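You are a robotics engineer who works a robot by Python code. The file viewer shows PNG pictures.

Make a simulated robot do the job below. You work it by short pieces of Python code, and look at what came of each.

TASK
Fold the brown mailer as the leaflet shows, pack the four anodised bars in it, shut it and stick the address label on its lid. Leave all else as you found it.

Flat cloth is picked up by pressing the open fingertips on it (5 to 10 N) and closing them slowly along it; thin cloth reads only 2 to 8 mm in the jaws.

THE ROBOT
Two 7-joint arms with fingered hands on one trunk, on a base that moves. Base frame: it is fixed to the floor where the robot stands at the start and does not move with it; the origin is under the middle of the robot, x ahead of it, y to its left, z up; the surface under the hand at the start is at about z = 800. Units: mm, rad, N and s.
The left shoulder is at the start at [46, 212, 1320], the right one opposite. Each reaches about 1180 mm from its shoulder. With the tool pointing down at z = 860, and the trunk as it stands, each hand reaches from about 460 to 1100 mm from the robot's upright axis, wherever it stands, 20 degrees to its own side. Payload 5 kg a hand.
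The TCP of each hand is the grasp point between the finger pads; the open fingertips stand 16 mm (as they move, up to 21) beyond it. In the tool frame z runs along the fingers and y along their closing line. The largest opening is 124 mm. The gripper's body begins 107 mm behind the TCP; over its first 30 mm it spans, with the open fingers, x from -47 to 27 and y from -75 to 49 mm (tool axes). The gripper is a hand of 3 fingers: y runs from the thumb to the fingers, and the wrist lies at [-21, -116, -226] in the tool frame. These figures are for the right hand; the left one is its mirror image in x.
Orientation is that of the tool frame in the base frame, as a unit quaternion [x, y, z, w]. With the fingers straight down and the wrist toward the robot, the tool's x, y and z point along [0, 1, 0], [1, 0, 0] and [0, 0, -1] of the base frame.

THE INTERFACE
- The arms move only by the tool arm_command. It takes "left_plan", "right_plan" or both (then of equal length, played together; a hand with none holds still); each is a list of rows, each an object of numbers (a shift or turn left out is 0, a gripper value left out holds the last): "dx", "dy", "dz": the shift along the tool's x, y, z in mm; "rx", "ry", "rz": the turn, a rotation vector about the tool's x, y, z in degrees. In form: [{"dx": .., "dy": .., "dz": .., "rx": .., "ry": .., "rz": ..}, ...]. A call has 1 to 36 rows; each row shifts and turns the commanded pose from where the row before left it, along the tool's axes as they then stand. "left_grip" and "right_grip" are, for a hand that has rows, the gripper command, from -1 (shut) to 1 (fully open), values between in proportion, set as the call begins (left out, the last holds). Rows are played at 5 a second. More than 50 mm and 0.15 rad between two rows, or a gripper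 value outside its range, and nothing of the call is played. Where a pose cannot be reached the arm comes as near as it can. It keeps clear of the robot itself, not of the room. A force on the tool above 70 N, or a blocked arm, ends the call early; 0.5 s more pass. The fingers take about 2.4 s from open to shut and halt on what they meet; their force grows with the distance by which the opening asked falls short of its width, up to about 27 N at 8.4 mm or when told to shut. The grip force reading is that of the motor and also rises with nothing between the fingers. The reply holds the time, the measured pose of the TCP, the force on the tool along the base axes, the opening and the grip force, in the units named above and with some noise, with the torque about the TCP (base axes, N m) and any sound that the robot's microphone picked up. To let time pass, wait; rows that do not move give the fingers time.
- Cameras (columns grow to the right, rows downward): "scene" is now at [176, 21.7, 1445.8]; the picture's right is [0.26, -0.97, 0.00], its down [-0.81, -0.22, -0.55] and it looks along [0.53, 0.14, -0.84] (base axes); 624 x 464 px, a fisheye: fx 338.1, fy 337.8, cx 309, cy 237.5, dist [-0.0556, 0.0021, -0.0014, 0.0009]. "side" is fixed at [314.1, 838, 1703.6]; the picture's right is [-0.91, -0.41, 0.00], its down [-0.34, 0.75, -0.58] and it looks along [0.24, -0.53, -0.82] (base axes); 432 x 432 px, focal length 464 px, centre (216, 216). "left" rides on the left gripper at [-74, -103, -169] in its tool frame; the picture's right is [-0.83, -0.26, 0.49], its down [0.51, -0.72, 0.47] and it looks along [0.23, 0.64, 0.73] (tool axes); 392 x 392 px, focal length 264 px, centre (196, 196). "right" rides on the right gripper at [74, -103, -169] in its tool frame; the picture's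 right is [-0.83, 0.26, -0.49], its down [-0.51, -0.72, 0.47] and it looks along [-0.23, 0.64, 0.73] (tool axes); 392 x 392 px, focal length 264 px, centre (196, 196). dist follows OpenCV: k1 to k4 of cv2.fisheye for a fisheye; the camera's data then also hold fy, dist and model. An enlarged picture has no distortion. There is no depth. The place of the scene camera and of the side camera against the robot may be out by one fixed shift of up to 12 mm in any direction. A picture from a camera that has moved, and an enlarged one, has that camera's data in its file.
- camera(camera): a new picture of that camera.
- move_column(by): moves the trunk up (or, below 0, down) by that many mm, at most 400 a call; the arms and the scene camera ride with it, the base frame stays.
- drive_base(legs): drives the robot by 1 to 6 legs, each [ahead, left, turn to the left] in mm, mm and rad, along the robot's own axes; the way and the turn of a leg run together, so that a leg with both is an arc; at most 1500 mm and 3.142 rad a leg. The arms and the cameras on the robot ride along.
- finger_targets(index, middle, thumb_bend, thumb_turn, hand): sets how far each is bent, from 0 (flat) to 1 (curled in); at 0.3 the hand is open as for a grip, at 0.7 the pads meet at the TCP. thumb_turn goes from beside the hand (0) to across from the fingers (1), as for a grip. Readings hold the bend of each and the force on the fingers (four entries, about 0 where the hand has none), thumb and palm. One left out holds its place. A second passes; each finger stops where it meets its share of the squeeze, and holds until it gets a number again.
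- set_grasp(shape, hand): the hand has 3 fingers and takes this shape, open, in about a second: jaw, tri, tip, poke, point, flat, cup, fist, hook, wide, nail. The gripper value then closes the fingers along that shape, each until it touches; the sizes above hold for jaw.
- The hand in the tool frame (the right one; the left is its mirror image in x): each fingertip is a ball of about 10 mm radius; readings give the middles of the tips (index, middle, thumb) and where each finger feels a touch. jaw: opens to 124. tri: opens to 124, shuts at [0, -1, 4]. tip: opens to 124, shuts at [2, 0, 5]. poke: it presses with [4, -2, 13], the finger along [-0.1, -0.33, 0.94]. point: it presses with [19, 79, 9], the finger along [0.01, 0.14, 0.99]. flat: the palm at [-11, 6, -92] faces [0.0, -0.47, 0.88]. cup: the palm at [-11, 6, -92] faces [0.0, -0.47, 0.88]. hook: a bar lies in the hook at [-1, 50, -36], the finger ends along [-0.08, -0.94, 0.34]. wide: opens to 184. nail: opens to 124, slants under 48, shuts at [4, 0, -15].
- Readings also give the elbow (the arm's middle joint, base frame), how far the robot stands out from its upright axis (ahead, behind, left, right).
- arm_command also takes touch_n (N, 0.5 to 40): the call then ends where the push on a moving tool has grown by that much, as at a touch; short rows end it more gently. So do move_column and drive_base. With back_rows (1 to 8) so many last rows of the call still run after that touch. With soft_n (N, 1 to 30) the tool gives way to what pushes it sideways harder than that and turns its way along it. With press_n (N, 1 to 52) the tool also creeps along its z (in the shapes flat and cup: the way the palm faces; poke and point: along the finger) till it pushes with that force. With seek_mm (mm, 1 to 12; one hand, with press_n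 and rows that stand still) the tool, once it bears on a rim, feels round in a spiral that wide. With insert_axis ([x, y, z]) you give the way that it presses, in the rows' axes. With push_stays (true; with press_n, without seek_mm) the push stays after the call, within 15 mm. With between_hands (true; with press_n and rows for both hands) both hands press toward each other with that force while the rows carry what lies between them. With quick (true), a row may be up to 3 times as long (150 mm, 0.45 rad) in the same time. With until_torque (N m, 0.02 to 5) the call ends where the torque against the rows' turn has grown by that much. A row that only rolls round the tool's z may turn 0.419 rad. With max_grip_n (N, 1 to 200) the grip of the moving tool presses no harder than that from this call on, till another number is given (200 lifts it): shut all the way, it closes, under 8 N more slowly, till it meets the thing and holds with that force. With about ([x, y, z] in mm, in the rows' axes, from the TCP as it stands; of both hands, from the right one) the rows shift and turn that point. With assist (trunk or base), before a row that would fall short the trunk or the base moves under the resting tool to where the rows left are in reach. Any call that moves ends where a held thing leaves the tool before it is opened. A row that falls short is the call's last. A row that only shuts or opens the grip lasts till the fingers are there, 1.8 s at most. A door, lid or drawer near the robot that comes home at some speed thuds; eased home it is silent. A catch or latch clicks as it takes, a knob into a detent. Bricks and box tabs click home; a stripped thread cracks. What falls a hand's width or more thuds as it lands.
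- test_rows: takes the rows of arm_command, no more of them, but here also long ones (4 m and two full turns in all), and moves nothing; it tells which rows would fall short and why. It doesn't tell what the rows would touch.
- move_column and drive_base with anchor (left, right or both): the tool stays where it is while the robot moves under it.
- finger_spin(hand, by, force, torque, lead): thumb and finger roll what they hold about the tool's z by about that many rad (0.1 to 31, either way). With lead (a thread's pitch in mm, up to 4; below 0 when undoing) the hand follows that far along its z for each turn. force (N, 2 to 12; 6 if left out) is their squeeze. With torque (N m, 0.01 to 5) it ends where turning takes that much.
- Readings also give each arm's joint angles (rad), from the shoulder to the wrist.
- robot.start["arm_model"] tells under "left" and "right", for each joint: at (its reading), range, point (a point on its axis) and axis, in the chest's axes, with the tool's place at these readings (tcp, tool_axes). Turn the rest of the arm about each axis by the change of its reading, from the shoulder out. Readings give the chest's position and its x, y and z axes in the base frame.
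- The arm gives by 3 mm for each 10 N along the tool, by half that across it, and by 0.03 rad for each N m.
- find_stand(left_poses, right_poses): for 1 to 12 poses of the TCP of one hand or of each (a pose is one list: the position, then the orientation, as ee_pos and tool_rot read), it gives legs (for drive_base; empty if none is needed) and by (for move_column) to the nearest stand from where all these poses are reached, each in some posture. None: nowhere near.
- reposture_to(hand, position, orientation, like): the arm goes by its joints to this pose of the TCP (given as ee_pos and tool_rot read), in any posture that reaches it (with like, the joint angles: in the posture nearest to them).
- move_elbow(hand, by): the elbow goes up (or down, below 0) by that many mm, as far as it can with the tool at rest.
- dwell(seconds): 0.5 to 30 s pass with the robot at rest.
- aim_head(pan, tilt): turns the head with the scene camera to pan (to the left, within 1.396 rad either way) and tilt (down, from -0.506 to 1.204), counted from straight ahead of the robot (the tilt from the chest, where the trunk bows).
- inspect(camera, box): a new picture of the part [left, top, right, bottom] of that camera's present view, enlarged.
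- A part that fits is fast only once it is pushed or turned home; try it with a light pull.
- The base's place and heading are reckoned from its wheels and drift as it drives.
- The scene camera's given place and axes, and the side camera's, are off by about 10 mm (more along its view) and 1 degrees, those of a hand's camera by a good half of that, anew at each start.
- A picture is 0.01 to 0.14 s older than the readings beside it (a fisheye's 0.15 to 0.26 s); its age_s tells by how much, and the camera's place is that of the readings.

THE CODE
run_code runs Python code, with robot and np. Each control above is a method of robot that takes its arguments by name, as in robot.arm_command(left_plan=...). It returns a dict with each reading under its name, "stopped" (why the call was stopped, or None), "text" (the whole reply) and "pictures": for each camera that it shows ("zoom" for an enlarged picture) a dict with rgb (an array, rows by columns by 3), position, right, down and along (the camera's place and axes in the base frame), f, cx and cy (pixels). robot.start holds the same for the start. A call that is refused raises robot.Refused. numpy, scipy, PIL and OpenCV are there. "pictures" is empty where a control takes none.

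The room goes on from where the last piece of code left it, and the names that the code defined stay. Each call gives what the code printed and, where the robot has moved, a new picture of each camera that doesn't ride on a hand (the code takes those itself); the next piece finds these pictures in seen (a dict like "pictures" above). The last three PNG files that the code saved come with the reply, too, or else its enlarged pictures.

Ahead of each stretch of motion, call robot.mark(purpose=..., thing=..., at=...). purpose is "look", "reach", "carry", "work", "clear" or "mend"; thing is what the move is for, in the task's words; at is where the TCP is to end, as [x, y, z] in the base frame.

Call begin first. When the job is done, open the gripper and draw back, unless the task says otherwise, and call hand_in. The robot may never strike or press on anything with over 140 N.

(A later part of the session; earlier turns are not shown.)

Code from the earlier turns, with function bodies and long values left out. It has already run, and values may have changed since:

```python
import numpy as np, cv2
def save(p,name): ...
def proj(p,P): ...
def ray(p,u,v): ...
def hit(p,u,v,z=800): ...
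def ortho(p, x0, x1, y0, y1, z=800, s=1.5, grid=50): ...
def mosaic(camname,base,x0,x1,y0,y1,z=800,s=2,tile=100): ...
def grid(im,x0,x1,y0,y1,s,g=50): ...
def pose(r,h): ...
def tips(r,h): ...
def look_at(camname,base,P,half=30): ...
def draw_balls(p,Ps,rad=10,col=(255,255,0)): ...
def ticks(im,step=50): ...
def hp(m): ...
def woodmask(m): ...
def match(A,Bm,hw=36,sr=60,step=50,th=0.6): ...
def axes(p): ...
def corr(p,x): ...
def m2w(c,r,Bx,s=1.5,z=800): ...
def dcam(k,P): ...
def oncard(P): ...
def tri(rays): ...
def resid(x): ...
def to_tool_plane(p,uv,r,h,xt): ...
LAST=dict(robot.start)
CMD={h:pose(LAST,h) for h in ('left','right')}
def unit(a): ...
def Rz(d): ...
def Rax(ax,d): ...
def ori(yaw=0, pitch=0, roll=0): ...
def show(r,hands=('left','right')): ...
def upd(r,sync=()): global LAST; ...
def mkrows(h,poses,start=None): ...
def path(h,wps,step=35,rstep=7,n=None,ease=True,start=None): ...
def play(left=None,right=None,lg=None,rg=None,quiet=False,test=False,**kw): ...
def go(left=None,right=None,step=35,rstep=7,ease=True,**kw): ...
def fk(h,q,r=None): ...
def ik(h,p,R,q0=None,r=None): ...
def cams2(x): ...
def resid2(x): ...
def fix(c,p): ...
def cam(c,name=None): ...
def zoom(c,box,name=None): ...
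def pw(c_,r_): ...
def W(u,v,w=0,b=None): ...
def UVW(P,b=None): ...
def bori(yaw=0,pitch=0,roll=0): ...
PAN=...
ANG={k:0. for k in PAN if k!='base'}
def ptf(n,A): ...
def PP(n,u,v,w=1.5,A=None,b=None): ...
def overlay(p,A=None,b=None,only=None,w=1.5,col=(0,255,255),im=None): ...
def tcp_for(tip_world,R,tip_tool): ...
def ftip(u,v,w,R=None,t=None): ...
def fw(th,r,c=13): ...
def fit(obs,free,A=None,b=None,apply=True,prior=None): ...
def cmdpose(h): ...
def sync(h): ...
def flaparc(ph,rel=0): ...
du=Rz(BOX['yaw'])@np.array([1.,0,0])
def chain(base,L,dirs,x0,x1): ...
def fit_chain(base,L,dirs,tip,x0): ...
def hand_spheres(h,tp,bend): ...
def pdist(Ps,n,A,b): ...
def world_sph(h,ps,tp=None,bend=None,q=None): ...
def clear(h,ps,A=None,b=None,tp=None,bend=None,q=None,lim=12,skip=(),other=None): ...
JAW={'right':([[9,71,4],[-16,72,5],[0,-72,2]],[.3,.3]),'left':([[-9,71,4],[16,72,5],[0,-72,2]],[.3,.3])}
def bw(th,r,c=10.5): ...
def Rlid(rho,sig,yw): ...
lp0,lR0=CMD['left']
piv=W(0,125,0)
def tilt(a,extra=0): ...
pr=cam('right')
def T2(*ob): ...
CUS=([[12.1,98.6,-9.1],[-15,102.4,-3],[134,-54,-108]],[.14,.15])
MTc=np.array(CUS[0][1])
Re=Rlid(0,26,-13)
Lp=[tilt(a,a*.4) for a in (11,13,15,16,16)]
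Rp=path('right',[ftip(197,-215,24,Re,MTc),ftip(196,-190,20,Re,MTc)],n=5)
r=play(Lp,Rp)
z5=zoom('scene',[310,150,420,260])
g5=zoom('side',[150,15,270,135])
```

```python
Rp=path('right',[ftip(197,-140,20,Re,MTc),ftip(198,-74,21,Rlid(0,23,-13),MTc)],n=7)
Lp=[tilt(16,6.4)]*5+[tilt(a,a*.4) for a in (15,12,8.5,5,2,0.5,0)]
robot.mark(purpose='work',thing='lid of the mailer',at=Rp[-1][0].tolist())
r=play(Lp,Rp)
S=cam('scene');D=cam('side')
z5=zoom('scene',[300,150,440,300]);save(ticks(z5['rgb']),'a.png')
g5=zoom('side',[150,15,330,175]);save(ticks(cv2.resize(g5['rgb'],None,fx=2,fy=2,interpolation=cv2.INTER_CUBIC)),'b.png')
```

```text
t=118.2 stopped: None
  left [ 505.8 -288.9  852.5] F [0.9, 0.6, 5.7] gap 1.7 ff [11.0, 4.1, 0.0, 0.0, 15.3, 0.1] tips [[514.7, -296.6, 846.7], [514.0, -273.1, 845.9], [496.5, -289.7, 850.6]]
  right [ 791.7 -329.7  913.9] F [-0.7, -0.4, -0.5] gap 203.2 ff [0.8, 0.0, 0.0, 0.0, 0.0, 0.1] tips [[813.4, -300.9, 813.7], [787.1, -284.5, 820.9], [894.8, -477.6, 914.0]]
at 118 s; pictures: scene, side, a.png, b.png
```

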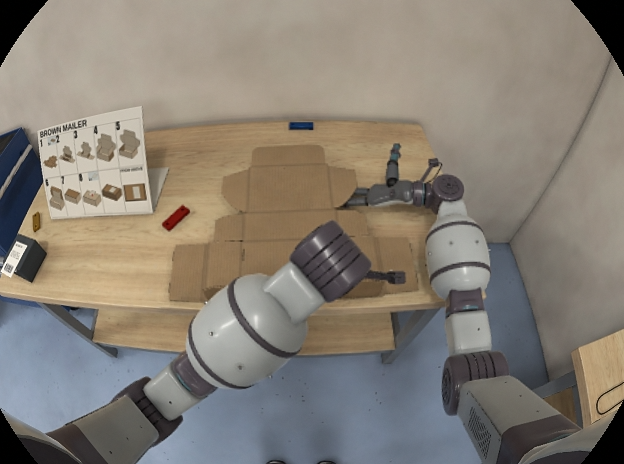

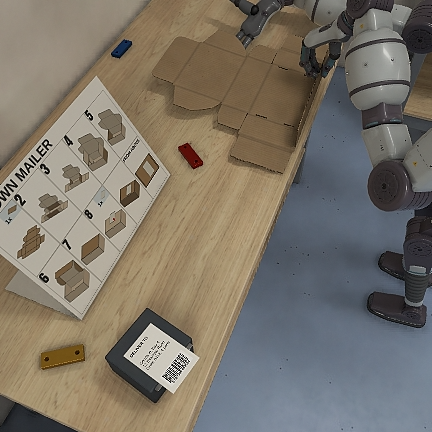

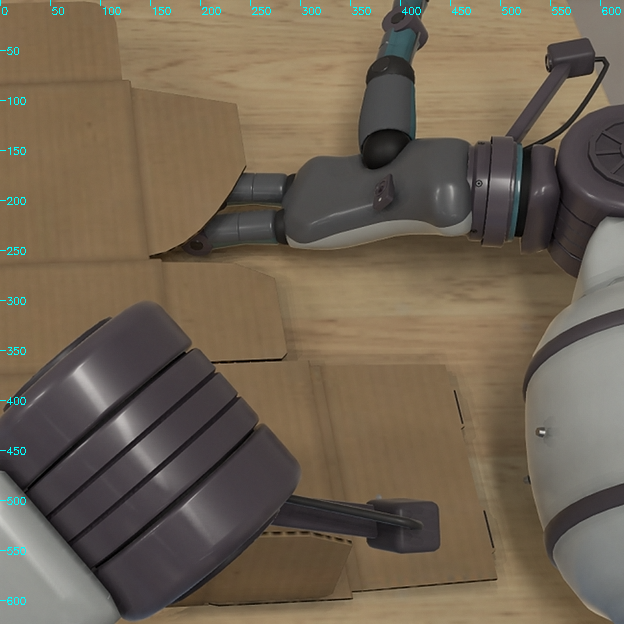

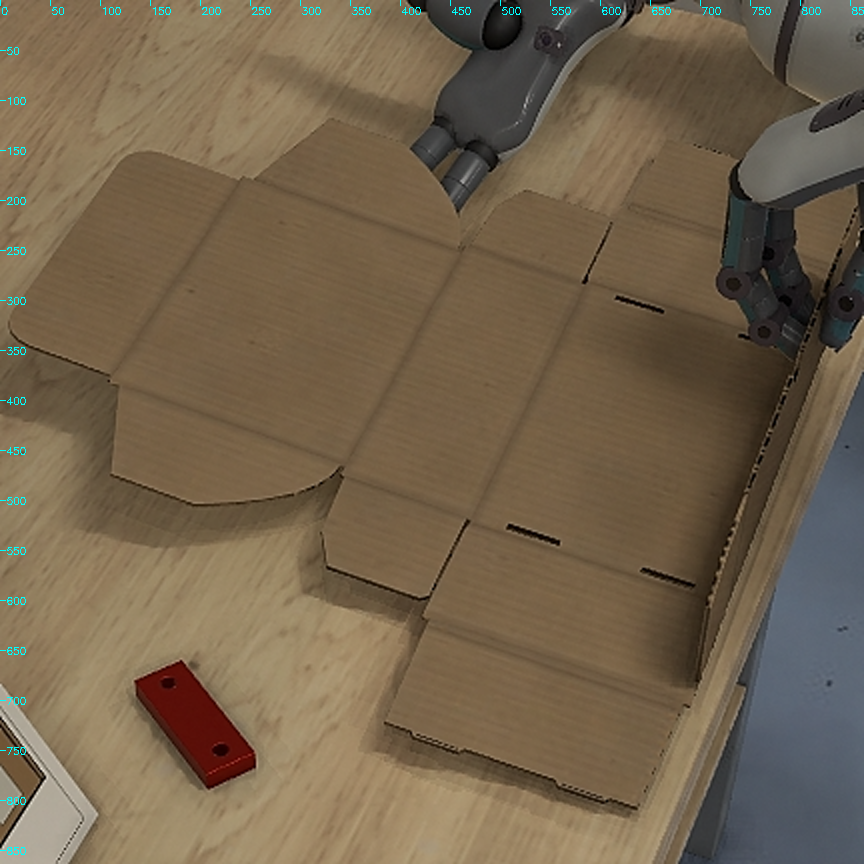

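```python
z6=zoom('scene',[160,230,240,310]);save(ticks(z6['rgb']),'a.png')
print(UVW(hit(z5,497,579,804)),UVW(hit(z5,352,598,804)),UVW(hit(g5,319,403,804)),UVW(hit(g5,345,352.5,804)))
print(LAST['right_fingertips'],LAST['right_bend'],LAST.get('right_touch'))
```

```text
[ -66.93 -281.94    4.  ] [ -79.96 -197.84    4.  ] [-104.11  278.51    4.  ] [-105.58  198.83    4.  ]
[[14.3, 104.4, -15.2], [-15.0, 102.4, -3.0], [134.0, -53.6, -108.0]] [0.1, 0.15, 0.06, 0.04] [[13.8, 50.7, -60.8], None, None]
at 118 s; pictures: a.png
```

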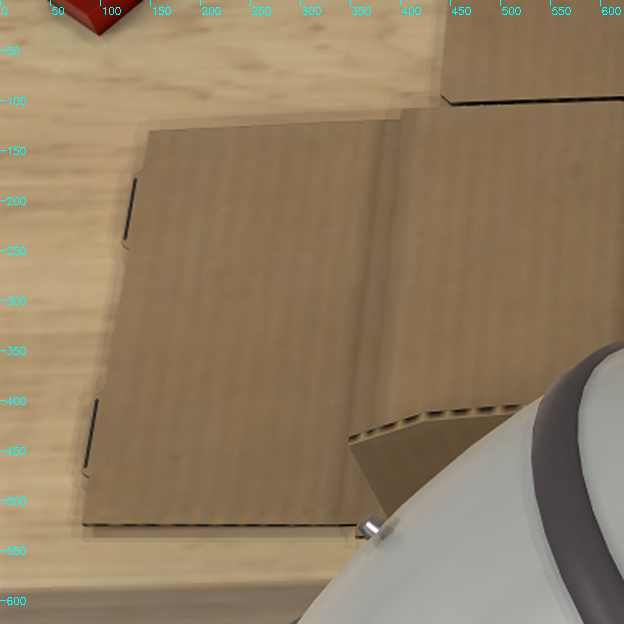

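```python
c=W(-15.6,5.6);BOX=dict(x=c[0],y=c[1],yaw=3.65);du=Rz(BOX['yaw'])@np.array([1.,0,0]);dv=Rz(BOX['yaw'])@np.array([0,1.,0])
RH=bori(0,0);Lhold=(W(-104,-70,19),RH)
print(UVW(CMD['left'][0]),clear('left',Lhold,dict(ANG,front=80),None,*JAW['left']))
robot.mark(purpose='reach',thing='base of the mailer',at=Lhold[0].tolist())
l0=CMD['left']
r=play(left=[(l0[0]+[0,0,1],l0[1])]*3+path('left',[(W(-92,-78,56),bori(-2,-5)),(W(-102,-72,45),RH),(W(-104,-70,28),RH)],n=9),lg=1,max_grip_n=200)
if r['stopped'] is None:
    r=play(left=[(W(-104,-70,w),RH) for w in (24,20,17,16,16,16,16,16)],press_n=22,push_stays=True)
show(r,['right']);print(r['right_fingertips'],r['right_bend'],r.get('right_touch'),UVW(tips(r,'right')),UVW(tips(r,'left')))
S=cam('scene');D=cam('side')
z5=zoom('scene',[300,150,440,300]);save(ticks(z5['rgb']),'a.png')
g5=zoom('side',[150,15,330,175]);save(ticks(cv2.resize(g5['rgb'],None,fx=2,fy=2,interpolation=cv2.INTER_CUBIC)),'b.png')
z6=zoom('scene',[160,230,240,310]);save(ticks(z6['rgb']),'c.png')
```

```text
[-74.37 -80.9   52.  ] ['base-middletip 2', 'table-middletip 4']
t=121.1 stopped: None
  left [ 474.4 -280.2  828.6] F [0.8, 0.6, -1.5] gap 123.1 ff [0.1, 0.0, 0.0, 0.1, 0.0, 0.0] tips [[544.7, -284.4, 824.5], [544.4, -259.5, 823.2], [401.5, -283.9, 826.8]]
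t=123.2 stopped: None
  left [ 474.2 -280.9  815. ] F [-5.8, -0.2, 22.3] gap 123.1 ff [0.1, 22.0, 0.0, 0.0, 0.1, 0.0] tips [[544.6, -284.6, 815.1], [544.3, -259.7, 814.1], [401.6, -285.1, 808.8]]
t=123.2 stopped: None
  right [ 790.4 -329.6  916.7] F [1.1, 0.6, 2.4] gap 202.3 ff [1.0, 6.3, 0.0, 0.0, 0.0, 0.1] tips [[815.8, -303.5, 809.3], [786.6, -286.8, 818.2], [893.4, -477.5, 917.5]]
[[18.2, 110.2, -19.8], [-14.0, 106.3, -7.1], [134.0, -53.6, -108.0]] [0.07, 0.13, 0.06, 0.04] [[14.5, 56.6, -63.2], [-14.4, 98.5, -65.0], None] [[ 234.93 -115.46    9.28]
 [ 206.85  -96.89   18.23]
 [ 301.24 -294.07  117.54]] [[ -34.53  -79.35   15.15]
 [ -33.3   -54.44   14.08]
 [-177.35  -70.75    8.77]]
at 123 s; pictures: scene, side, a.png, b.png, c.png
```

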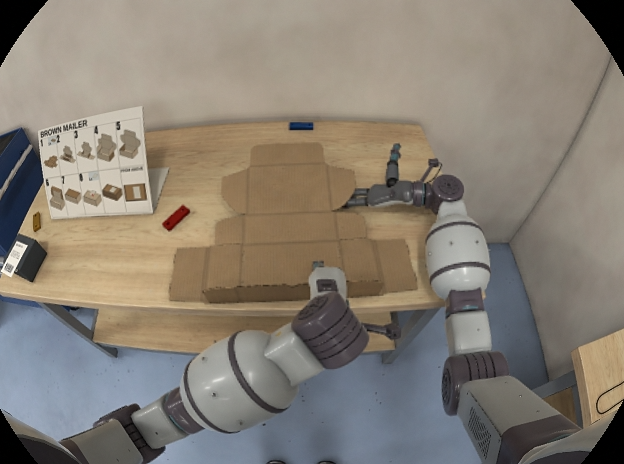

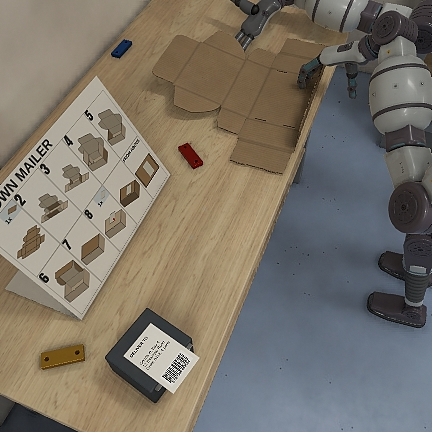

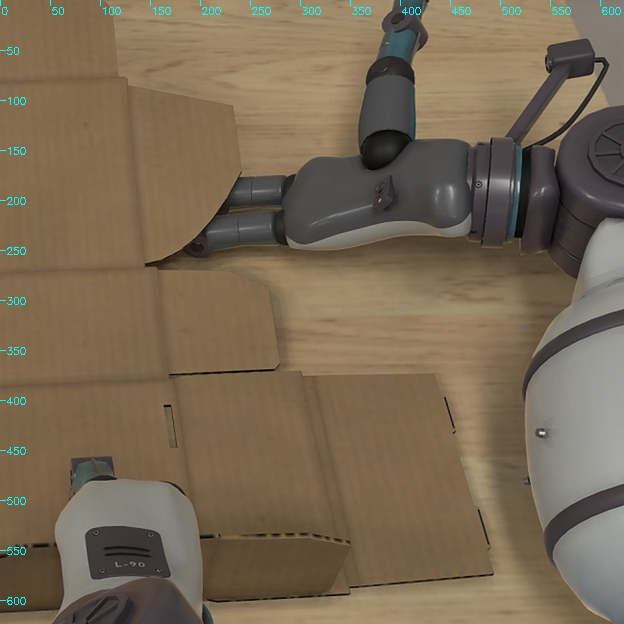

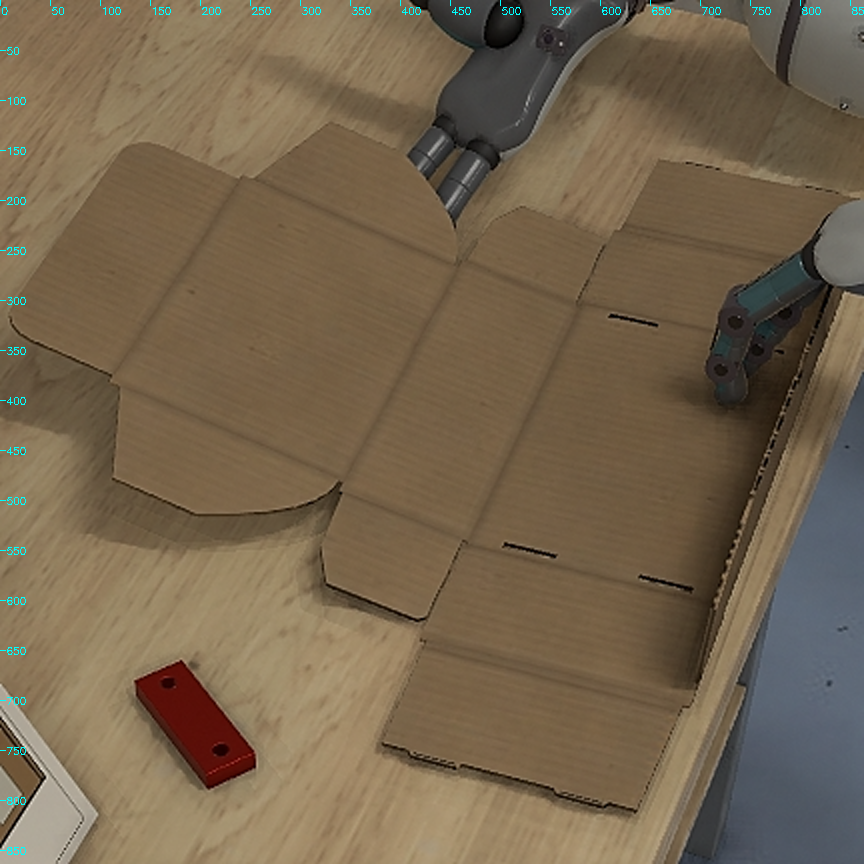

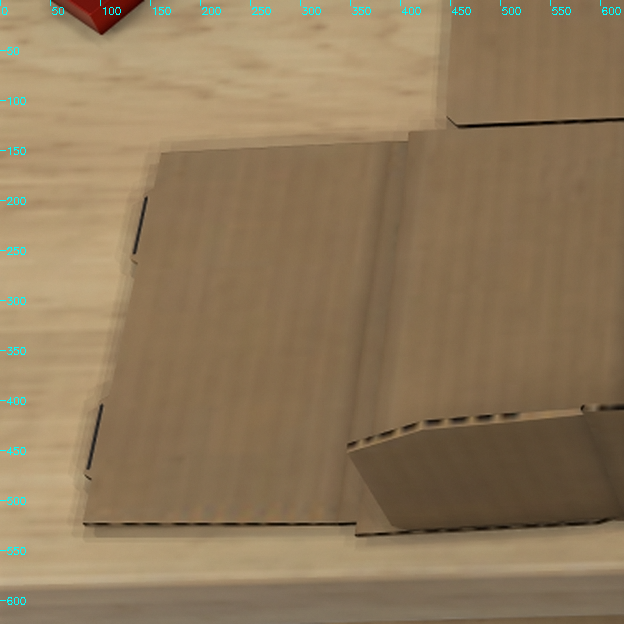

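```python
obs=[(z5,'outR',(77.4,-199,3),(301,371)),(z5,'outR',(-77.4,-199,3),(349,593)),(z5,'inR',(-70.4,-283.5,3),(493,573)),(z6,'inL',(-70.4,283.5,3),(84,522)),(z6,'inL',(70.4,283.5,3),(161,153)),(z6,'outL',(77.4,199,3),(409,132)),
(z6,'front',(-156.5,115,1.5),(583,407)),(z5,'earFR',(-139.3,-186,1.5),(351,543)),(z5,'earBR',(139.3,-186,3),(271,286)),(z5,'back',(157,-115,3),(157,268)),(z5,'lid',(306.3,-107.4,3),(126,78)),(z5,'flapR',(274,-178,3),(233,107)),(g5,'lid',(306.3,-107.4,3),(121.5,88)),(g5,'flapR',(274,-178,3),(166,61.5))]
ANG['back']=17;fit(obs,['x','y','yaw','front','back','lid','flapR']);du=Rz(BOX['yaw'])@np.array([1.,0,0]);dv=Rz(BOX['yaw'])@np.array([0,1.,0])
FL=([[16,119,-29],[-15,130,-24],[134,-54,-108]],[0,0]);MTf=np.array(FL[0][1],float)
u,w=bw(29,125);tgt=ftip(u,-84,w,Rlid(14,13,-12),MTf)
print(clear('right',tgt,dict(ANG,back=29,lid=0,flapR=0),None,*FL,q=ik('right',*tgt)[0]))
robot.mark(purpose='work',thing='back wall and lid of the mailer',at=tgt[0].tolist())
r=go(right=[tgt],step=8,rstep=3)
print(r['right_fingertips'],r['right_bend'],r.get('right_touch'),UVW(tips(r,'right')))
r=upd(robot.finger_targets(index=0.0,middle=0.0,hand='right'));show(r)
print(r['right_fingertips'],r['right_bend'],r.get('right_touch'),UVW(tips(r,'right')))
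```

```text
{'x': 575.3, 'y': -201.8, 'yaw': 4.0, 'front': 89.1, 'back': 10.5, 'lid': 2.8, 'flapR': 7.6} res mm [0.3 0.1 0.6 1.1 1.9 0.6 0.4 1.5 2.3 0.4 0.8 0.4 0.3 1.1]
['lid-middle2 -8', 'flapR-index1 -10']
t=126.0 stopped: None
  right [ 748.4 -335.3  969.8] F [2.3, -0.8, -2.3] gap 201.0 ff [0.0, 2.8, 0.0, 0.0, 0.0, 0.0] tips [[801.4, -290.2, 878.6], [757.5, -271.3, 883.8], [865.7, -472.0, 976.2]]
[[21.6, 110.3, -22.9], [-21.9, 105.3, -3.2], [134.0, -53.6, -108.0]] [0.07, 0.14, 0.06, 0.04] [None, [-26.8, 98.6, 0.0], None] [[ 219.34 -104.01   78.59]
 [ 176.91  -82.13   83.76]
 [ 270.78 -289.92  176.22]]
t=127.5 stopped: None
  left [ 474.3 -281.   815. ] F [-7.2, 0.0, 21.6] gap 122.9 ff [0.0, 21.5, 0.1, 0.0, 0.0, 0.0] tips [[544.7, -284.7, 814.9], [545.0, -260.1, 813.8], [401.6, -285.2, 809.0]]
  right [ 748.2 -335.7  969.1] F [0.5, -0.1, -1.9] gap 206.8 ff [0.0, 1.7, 0.0, 0.0, 0.0, 0.0] tips [[797.5, -289.8, 866.1], [771.2, -272.5, 861.2], [866.4, -471.7, 974.6]]
[[16.0, 118.3, -29.8], [-12.9, 125.2, -18.2], [134.0, -53.6, -108.0]] [0.0, 0.03, 0.06, 0.04] [None, [-16.9, 64.2, -62.6], None] [[ 215.52 -103.37   66.12]
 [ 190.48  -84.23   61.17]
 [ 271.54 -289.6   174.61]]
at 128 s; pictures: scene, side
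```

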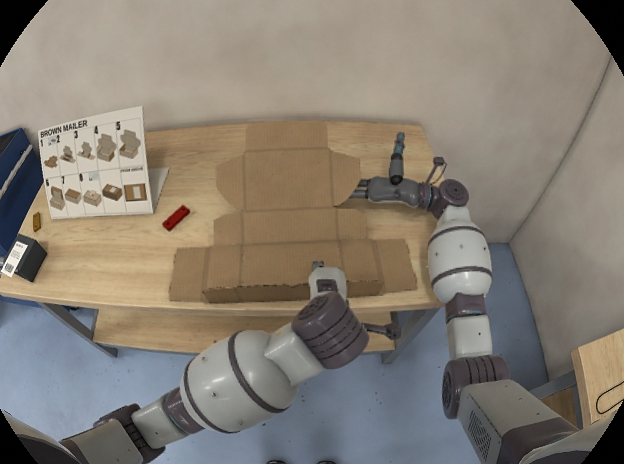

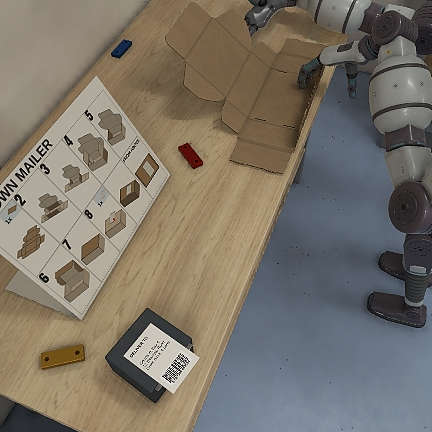

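```python
S=cam('scene');D=cam('side');ANG.update(back=35,lid=0,flapR=0)
z5=zoom('scene',[205,110,385,260]);save(ticks(z5['rgb']),'a.png')
g5=zoom('side',[155,0,315,160]);save(ticks(cv2.resize(g5['rgb'],None,fx=2,fy=2,interpolation=cv2.INTER_CUBIC)),'b.png')
```

```text
at 128 s; pictures: a.png, b.png
```

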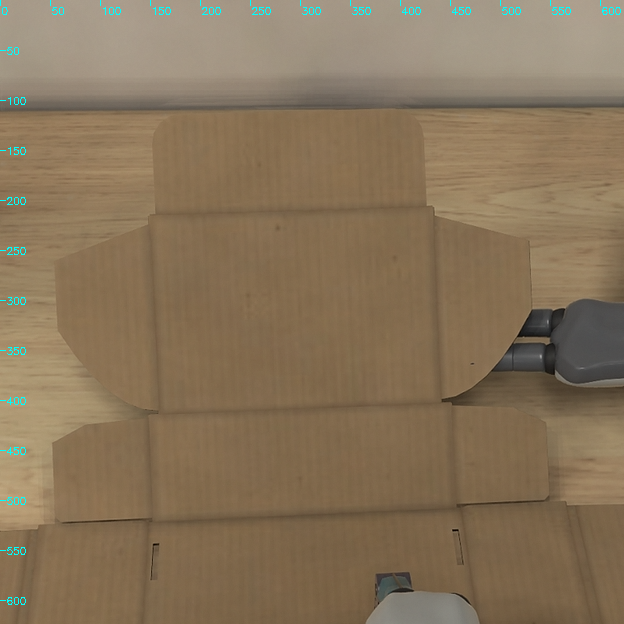

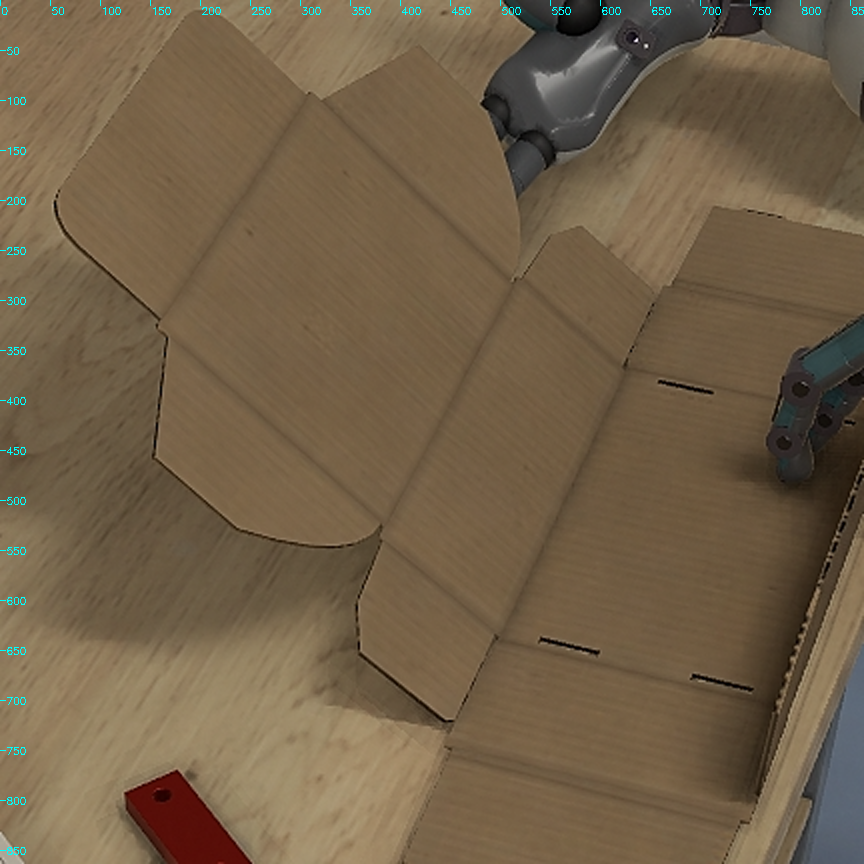

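```python
obs=[(z5,'back',(157,-115,3),(451,403)),(z5,'back',(157,115,3),(149,414)),(z5,'lid',(306.3,-107.4,3),(433,206)),(z5,'lid',(306.3,107.4,3),(149,215)),(z5,'flapR',(274,-178,3),(529,240)),(z5,'flapL',(274,178,3),(56,266)),(z5,'earBR',(139.3,-186,3),(546,421)),(z5,'earBL',(139.3,186,3),(53,442)),
(g5,'lid',(306.3,-107.4,3),(155,46)),(g5,'lid',(306.3,107.4,3),(78.5,162.5)),(g5,'flapR',(274,-178,3),(208,23)),(g5,'flapL',(274,178,3),(77,228)),(g5,'back',(157,115,3),(190.5,269.5)),(g5,'earBL',(139.3,186,3),(180,326))]
fit(obs,['back','lid','flapR','flapL'])
FL=([[16,118.3,-29.8],[-13,126,-19],[134,-54,-108]],[0,0.03]);MTf=np.array(FL[0][1],float)
q=LAST['right_joint angles'];oth=world_sph('left',pose(LAST,'left'),q=LAST['left_joint angles'])
KEY=[(38,112,24,7,-8),(44,92,34,3,0),(52,72,46,0,8),(62,63,56,-3,12),(80,61,72,-6,14),(100,61,88,-8,14),(120,61,104,-9,14),(136,61,116,-10,14)]
def key(th,r_,rho,sig,yw):
    u,w=bw(th,r_);return ftip(u,-82,w,Rlid(rho,sig,yw),MTf)
for k in KEY:
    ps=key(*k);q,e,pts=ik('right',*ps,q);A=dict(ANG,back=k[0],lid=0,flapR=0)
    print(k[0],q,round(e,1),'wrist',pts[5].round(),clear('right',ps,A,None,*FL,q=q,other=oth),'L',clear('left',pose(LAST,'left'),A,skip=('base','front')))
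t=play(right=path('right',[key(*k) for k in KEY],step=14,rstep=5),test=True)
```

```text
{'back': 35.7, 'lid': 1.6, 'flapR': 15.8, 'flapL': 1.4} res mm [1.  1.  1.1 0.3 0.6 4.1 1.2 0.1 0.7 1.2 1.5 1.1 0.6 0.1]
38 [ 0.76  0.2   0.02  1.14  1.89 -1.65  1.17] 0.0 wrist [ 711. -587.  876.] ['lid-middle2 -3', 'flapR-middle1 -7', 'table-forearm 9'] L ['table-middletip 4']
44 [ 0.83  0.22 -0.02  1.    1.9  -1.84  0.95] 0.0 wrist [ 737. -591.  867.] ['back-middle2 5', 'lid-middletip -0', 'earBR-middle1 6', 'flapR-middle1 -1', 'table-wrist 7'] L ['table-middletip 4']
52 [ 0.88  0.24 -0.08  0.94  1.84 -1.97  0.72] 0.0 wrist [ 758. -588.  878.] ['back-middletip -0', 'lid-middle2 2', 'earBR-middle1 3', 'flapR-index1 2'] L ['table-middletip 4']
62 [ 0.91  0.29 -0.2   0.95  1.88 -1.99  0.55] 0.0 wrist [ 765. -584.  891.] ['back-middletip -1', 'lid-index2 6', 'earBR-middle1 5', 'flapR-index1 6'] L ['table-middletip 4']
80 [ 0.87  0.32 -0.23  1.07  1.83 -1.99  0.32] 0.0 wrist [ 753. -581.  915.] ['back-middletip -1', 'lid-indextip 8', 'earBR-middle1 7', 'flapR-index2 9'] L ['table-middletip 4']
100 [ 0.8   0.35 -0.22  1.21  1.78 -1.95  0.1 ] 0.0 wrist [ 726. -582.  930.] ['back-middletip -1', 'lid-middle2 11', 'earBR-middle1 9'] L ['table-middletip 4']
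120 [ 0.72  0.38 -0.19  1.35  1.71 -1.89 -0.13] 0.0 wrist [ 690. -583.  937.] ['back-middletip -1', 'lid-middle2 11', 'earBR-middle1 10'] L ['table-middletip 4']
136 [ 0.66  0.4  -0.18  1.43  1.65 -1.83 -0.31] 0.0 wrist [ 663. -585.  936.] ['back-middletip -1', 'lid-middletip 11', 'earBR-middle2 10'] L ['lid-middle0 4', 'table-middletip 4']
every row is in reach
right fingertips at the last pose, as now bent (base frame): [[613.0, -287.0, 882.0], [619.0, -280.0, 852.0], [536.0, -445.0, 1017.0]]
at 128 s; pictures: scene, side
```

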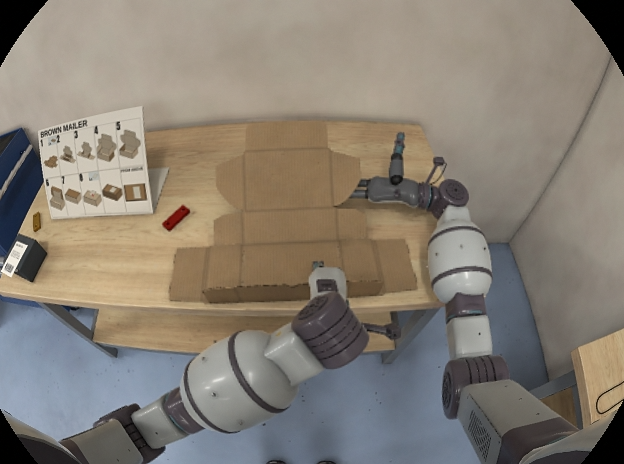

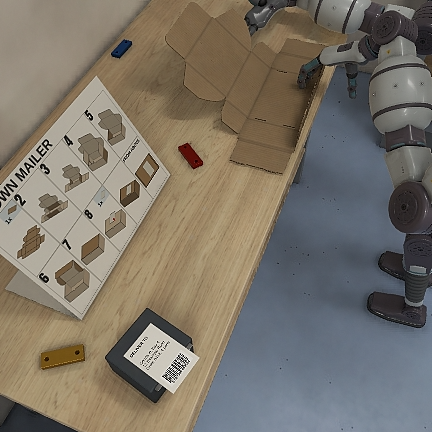

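```python
KEY=[(38,112,26,8,-3),(44,92,38,4,7),(52,72,50,0,14),(62,62,58,-3,16),(80,60,73,-6,15),(105,60,92,-8,14)]
print([clear('right',key(*k),dict(ANG,back=k[0],lid=0,flapR=0),None,*FL,q=ik('right',*key(*k))[0],skip=tuple(PAN),lim=25) for k in KEY])
robot.mark(purpose='work',thing='back wall and lid of the mailer',at=key(*KEY[-1])[0].tolist())
r=go(right=[key(*k) for k in KEY],step=13,rstep=4.5)
print(r['left_contact_force'],r['right_fingertips'],r['right_bend'],r.get('right_touch'),UVW(tips(r,'right')),bw(105,60))
S=cam('scene');D=cam('side');ANG.update(back=105,lid=0,flapR=0,flapL=0)
z5=zoom('scene',[180,80,420,310]);save(ticks(overlay(z5)),'a.png')
g5=zoom('side',[175,0,335,160]);save(ticks(cv2.resize(overlay(g5),None,fx=2,fy=2,interpolation=cv2.INTER_CUBIC)),'b.png')
```

```text
[['table-forearm 24'], [], [], [], [], []]
t=132.4 stopped: None
  right [ 573.3 -373.9  895.9] F [3.5, 1.6, 0.3] gap 208.3 ff [0.0, 3.6, 0.0, 0.0, 0.0, 0.0] tips [[664.7, -280.7, 896.2], [654.3, -277.4, 862.2], [633.2, -437.4, 1053.6]]
[-6.6, -0.5, 20.2] [[17.7, 124.2, -36.0], [-13.8, 128.2, -19.7], [134.0, -53.6, -108.0]] [0.0, 0.02, 0.06, 0.04] [None, [-14.8, 123.7, -13.3], None] [[  83.7   -85.03   96.16]
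 [  73.53  -80.93   62.2 ]
 [  41.34 -239.13  253.58]] (np.float64(71.91307846988397), np.float64(62.17314955092057))
at 133 s; pictures: scene, side, a.png, b.png
```

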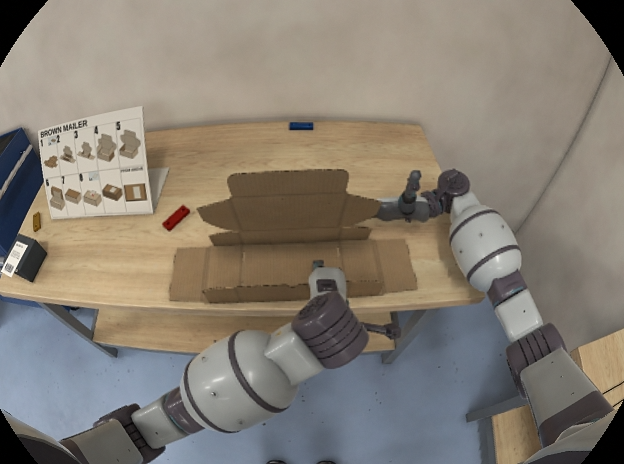

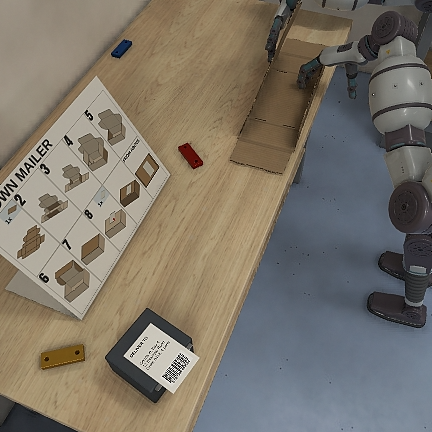

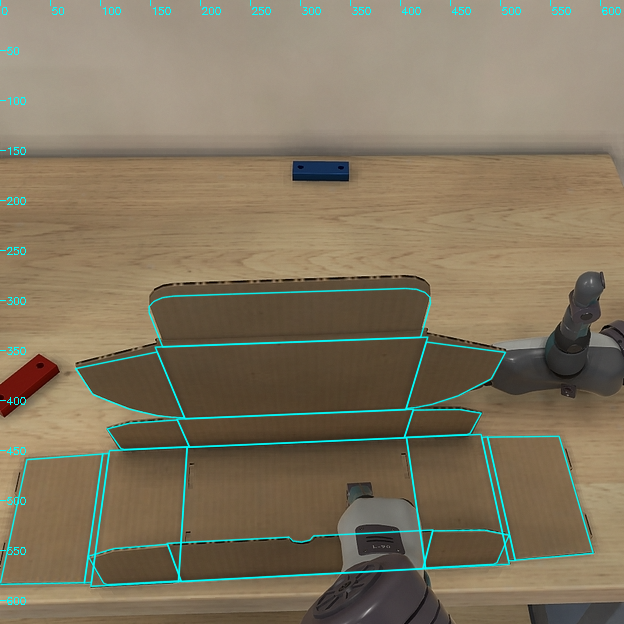

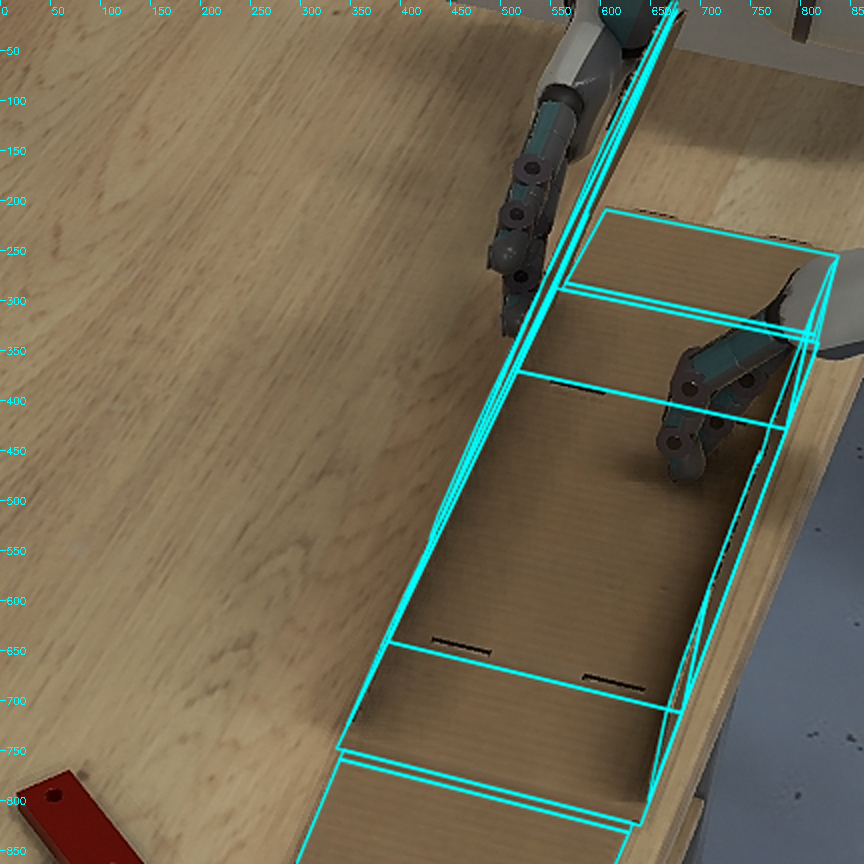

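```python
robot.mark(purpose='work',thing='back wall and lid of the mailer',at=key(134,60,114,-10,14)[0].tolist())
r=play(right=path('right',[key(120,60,104,-9,14),key(134,60,114,-10,14)],n=6)+[key(134,60,114,-10,14)])
print(r['left_contact_force'],r['left_finger forces'],r.get('right_touch'),UVW(tips(r,'right'))[1],bw(134,60))
ANG.update(back=134);g5=zoom('side',[200,0,360,160]);g5a=g5;save(ticks(cv2.resize(g5['rgb'],None,fx=2,fy=2,interpolation=cv2.INTER_CUBIC)),'a.png')
robot.mark(purpose='clear',thing='back wall and lid of the mailer',at=key(76,58,80,-8,14)[0].tolist())
r=go(right=[key(112,60,98,-9,14),key(92,59,86,-8,14),key(76,58,80,-8,14)],step=13,rstep=5)
ANG.update(back=90);S=cam('scene');D=cam('side')
z5=zoom('scene',[180,80,420,310]);save(ticks(z5['rgb']),'b.png')
g5=zoom('side',[175,0,335,160]);save(ticks(cv2.resize(g5['rgb'],None,fx=2,fy=2,interpolation=cv2.INTER_CUBIC)),'c.png')
```

```text
t=134.5 stopped: None
  right [ 543.5 -380.9  854.2] F [3.2, -0.3, 1.3] gap 207.4 ff [0.1, 3.5, 0.0, 0.1, 0.1, 0.0] tips [[620.5, -288.1, 885.7], [639.2, -281.0, 853.6], [543.2, -446.4, 1022.1]]
[-5.8, 0.3, 22.6] [0.0, 22.3, 0.0, 0.0, 0.0, 0.0] [None, [-18.6, 130.1, -19.7], None] [ 58.22 -83.45  53.56] (np.float64(43.17356567601599), np.float64(51.954300910138535))
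t=138.0 stopped: None
  right [ 612.2 -371.8  904.8] F [-0.8, -0.2, -0.8] gap 206.8 ff [0.0, 0.1, 0.1, 0.0, 0.1, 0.1] tips [[693.6, -280.4, 885.4], [688.2, -275.9, 850.3], [704.6, -432.7, 1047.1]]
at 138 s; pictures: scene, side, a.png, b.png, c.png
```

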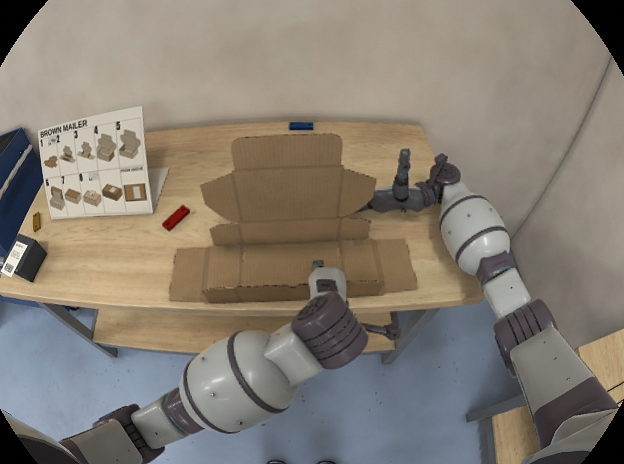

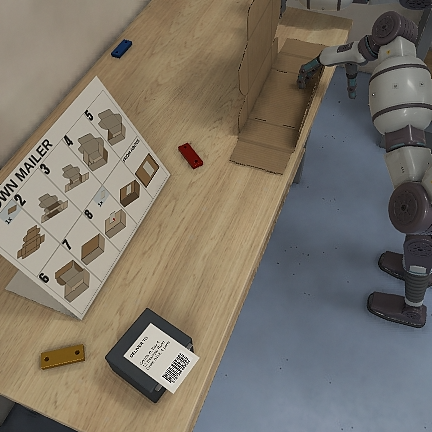

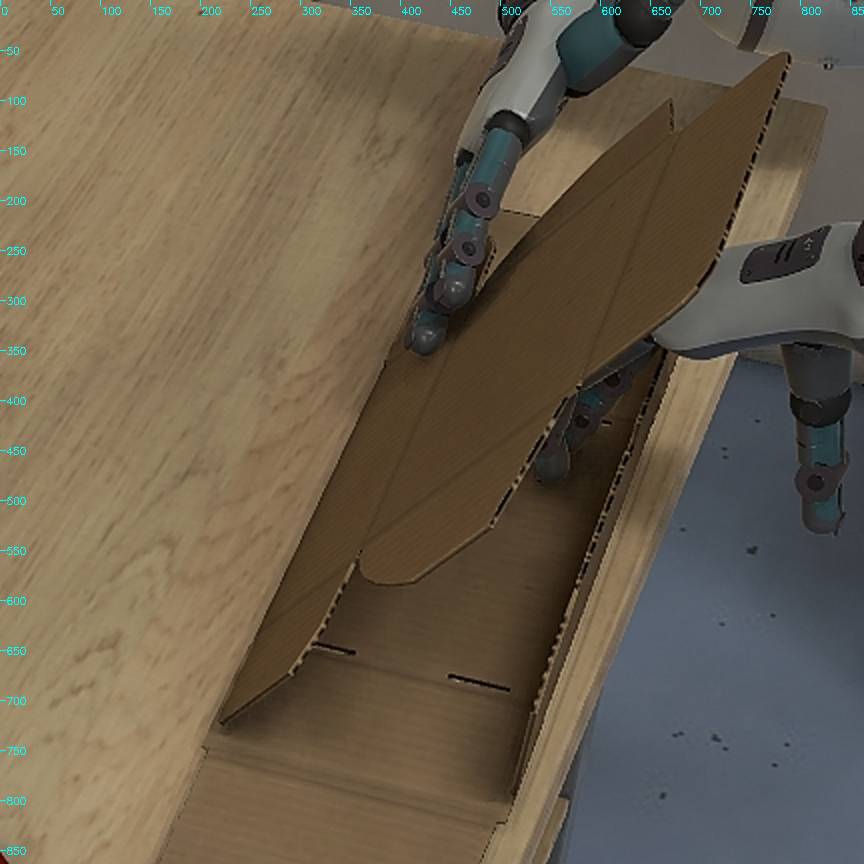

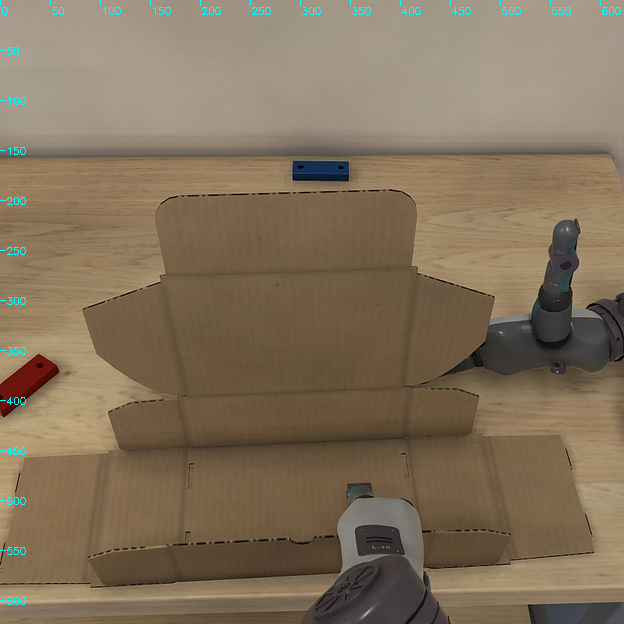

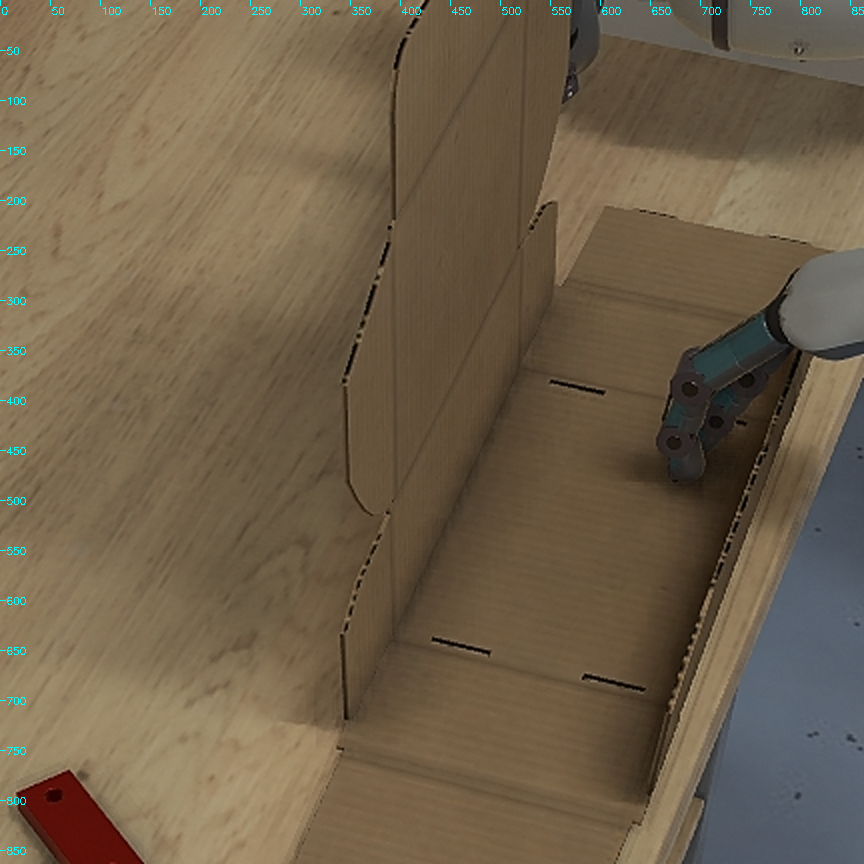

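```python
print(LAST['right_fingertips'],LAST['right_bend'])
fit([(g5a,'lid',(306.3,107.4,1.5),(290,193)),(g5a,'flapL',(274,178,1.5),(246,262)),(g5a,'earBL',(139.3,186,1.5),(146,337)),(g5a,'flapR',(274,-178,1.5),(335,50))],['back','lid'],A=dict(ANG,back=120),apply=False)
obs=[(z5,'lid',(306.3,-107.4,1.5),(417,267)),(z5,'lid',(306.3,107.4,1.5),(161,275)),(z5,'flapR',(274,-178,1.5),(494,296)),(z5,'flapL',(274,178,1.5),(84,309)),(z5,'earBR',(139.3,-186,1.5),(478,396)),(z5,'earBL',(139.3,186,1.5),(109,411)),
(g5,'flapL',(274,178,1.5),(172.5,190)),(g5,'earBL',(139.3,186,1.5),(171,316)),(g5,'lid',(306.3,107.4,1.5),(196,111)),(z5,'earFL',(-139.3,186,1.5),(88,557)),(z5,'earFR',(-139.3,-186,1.5),(510,535))]
fit(obs,['back','lid','flapR','flapL','front'],A=dict(ANG,back=82))
```

```text
[[16.7, 118.9, -30.8], [-16.5, 130.7, -24.4], [134.0, -53.6, -108.0]] [0.0, 0.0, 0.06, 0.04]
{'back': 129.0, 'lid': -1.3} res mm [4.4 2.9 1.7 1.8]
{'back': 86.1, 'lid': 0.8, 'flapR': 1.9, 'flapL': 1.7, 'front': 89.0} res mm [0.4 1.  0.4 1.2 0.2 0.6 3.6 1.6 3.9 0.4 0.7]
at 138 s; pictures: none, as the robot has not moved
```

```python
MTf=np.array([-15.5,130.5,-24.]);FL=([[16.5,119,-30],[-15.5,130.5,-24],[134,-54,-108]],[0,0])
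MX=np.diag([-1.,1,1])
def mirror(ps):
    p,R=ps;q=UVW(p)*[1,-1,1];Bm=Rz(BOX['yaw'])
    return (W(*q),Bm@np.diag([1.,-1,1])@Bm.T@R@MX)
def earpt(e,r,c,back=True,w=28):
    t=np.radians(e);s=1 if back else -1;lean=w*np.tan(np.radians(90-ANG['back' if back else 'front']))
    return (s*(77.3+lean-r*np.sin(t)+c*np.cos(t)),-115-r*np.cos(t)-c*np.sin(t),w)
def earkey(e,r,c,back,sig,w=28,yw=15): return ftip(*earpt(e,r,c,back,w),Rlid(90,sig,yw),MTf)
EB=[(0,52,16,True,-12),(20,52,11,True,-10),(45,52,11,True,-6),(70,52,11.5,True,0),(95,52,12,True,4),(118,52,12,True,8),(139,52,11.5,True,10)]
EF=[(0,52,18,False,12),(20,52,12,False,12),(45,52,12,False,10),(70,52,12,False,5),(95,52,12,False,0),(118,52,11,False,-4),(139,52,10.5,False,-6)]
Lhold=(W(-95,5,19),bori(0,0));oth=world_sph('left',Lhold,q=ik('left',*Lhold)[0])
q=LAST['right_joint angles']
for L_,n in ((EB,'earBR'),(EF,'earFR')):
    for k in L_:
        ps=earkey(*k);q,e,pts=ik('right',*ps,q);A=dict(ANG);A[n]=k[0]
        if n=='earFR':A['earBR']=92
        print(n,k[0],q,round(e,1),clear('right',ps,A,None,*FL,q=q,other=oth),'L',clear('left',Lhold,A,skip=('base',),lim=8))
```

```text
earBR 0 [ 0.99  0.51 -0.53  0.91  1.95 -1.98 -0.18] 0.0 ['earBR-indextip 3'] L ['table-middletip 5']
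earBR 20 [ 0.89  0.56 -0.49  1.06  1.98 -1.92 -0.12] 0.0 ['earBR-indextip -1'] L ['table-middletip 5']
earBR 45 [ 0.77  0.61 -0.44  1.22  2.   -1.81 -0.07] 0.0 ['earBR-middletip 0'] L ['table-middletip 5']
earBR 70 [ 0.64  0.64 -0.38  1.4   2.   -1.66 -0.02] 0.0 ['earBR-middletip 1'] L ['table-middletip 5']
earBR 95 [ 0.56  0.64 -0.35  1.51  1.99 -1.55  0.01] 0.0 ['earBR-middletip 1'] L ['table-middletip 5']
earBR 118 [ 0.51  0.62 -0.33  1.58  1.96 -1.45  0.05] 0.0 ['earBR-middletip 1'] L ['table-middletip 5']
earBR 139 [ 0.5   0.6  -0.34  1.6   1.93 -1.4   0.07] 0.0 ['earBR-middletip 0'] L ['table-middletip 5']
earFR 0 [ 0.12  0.75 -0.1   1.82  2.02 -1.4  -0.04] 0.0 ['earFR-middletip 7'] L ['table-middletip 5']
earFR 20 [ 0.19  0.74 -0.12  1.77  2.02 -1.41 -0.02] 0.0 ['earFR-middletip 1'] L ['table-middletip 5']
earFR 45 [ 0.28  0.72 -0.17  1.72  2.01 -1.45 -0.01] 0.0 ['earFR-middletip 1'] L ['table-middletip 5']
earFR 70 [ 0.4   0.69 -0.25  1.64  2.   -1.54  0.01] 0.0 ['earFR-middletip 1'] L ['table-middletip 5']
earFR 95 [ 0.49  0.66 -0.31  1.58  1.99 -1.61  0.02] 0.0 ['earFR-middletip 1'] L ['table-middletip 5']
earFR 118 [ 0.54  0.63 -0.36  1.55  1.98 -1.66  0.04] 0.0 ['earFR-middletip -0'] L ['table-middletip 5']
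earFR 139 [ 0.55  0.62 -0.38  1.56  1.97 -1.66  0.05] 0.0 ['earFR-middletip -1'] L ['table-middletip 5']
at 138 s; pictures: none, as the robot has not moved
```

```python
def earkey(e,r,c,back,sig,w=28,yw=15): return ftip(*earpt(e,r,c,back,w),Rlid(82 if back else 98,sig,yw),MTf)
sync('left');lp,lR=CMD['left'];lu=UVW(lp);print(lu)
Lp=path('left',[(W(lu[0],lu[1],26),lR),(W(-99,-30,30),RH),(W(-95,5,25),RH),(W(-95,5,lu[2]+2),RH)],n=10)
Rp=path('right',[ftip(108,-125,42,Rlid(82,-10,15),MTf),earkey(*EB[0])],n=10)
robot.mark(purpose='reach',thing='back right ear of the mailer',at=Rp[-1][0].tolist())
r=play(Lp,Rp)
if r['stopped'] is None and r['left_contact_force'][2]>12:
    robot.mark(purpose='work',thing='back right ear of the mailer',at=earkey(*EB[-1])[0].tolist())
    r=play(right=path('right',[earkey(*k) for k in EB[1:]],step=11,rstep=4)+[earkey(*EB[-1])])
    print(r['right_fingertips'],r.get('right_touch'),UVW(tips(r,'right'))[1],earpt(139,52,11.5))
    S=cam('scene');ANG['earBR']=139
    z5=zoom('scene',[290,190,420,310]);save(ticks(z5['rgb']),'a.png');save(overlay(z5),'b.png')
```

```text
[-105.79  -71.5     3.  ]
t=141.3 stopped: None
  left [ 479.8 -203.5  813.8] F [-2.9, 0.0, 18.2] gap 122.6 ff [0.0, 18.5, 0.0, 0.1, 0.1, 0.0] tips [[550.2, -207.4, 813.3], [551.1, -183.8, 812.8], [407.1, -207.5, 808.3]]
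  right [ 611.7 -463.2  882.1] F [-0.2, 0.7, -0.2] gap 206.8 ff [0.0, 0.0, 0.0, 0.0, 0.1, 0.0] tips [[687.4, -366.8, 863.5], [682.3, -362.8, 828.3], [705.5, -517.5, 1026.1]]
t=145.6 stopped: None
  right [ 511.4 -349.3  875.8] F [-2.0, -1.5, -0.5] gap 206.8 ff [0.0, 1.4, 0.0, 0.1, 0.0, 0.1] tips [[618.1, -287.6, 862.9], [623.2, -284.0, 829.0], [566.1, -424.8, 1030.1]]
[[16.7, 118.9, -30.8], [-14.2, 134.0, -28.3], [134.0, -53.6, -108.0]] [None, [-19.6, 146.2, -27.1], None] [ 42.1  -85.39  29.03] (np.float64(36.414784968716546), np.float64(-83.2997806618067), 28)
at 147 s; pictures: scene, side, a.png, b.png
```

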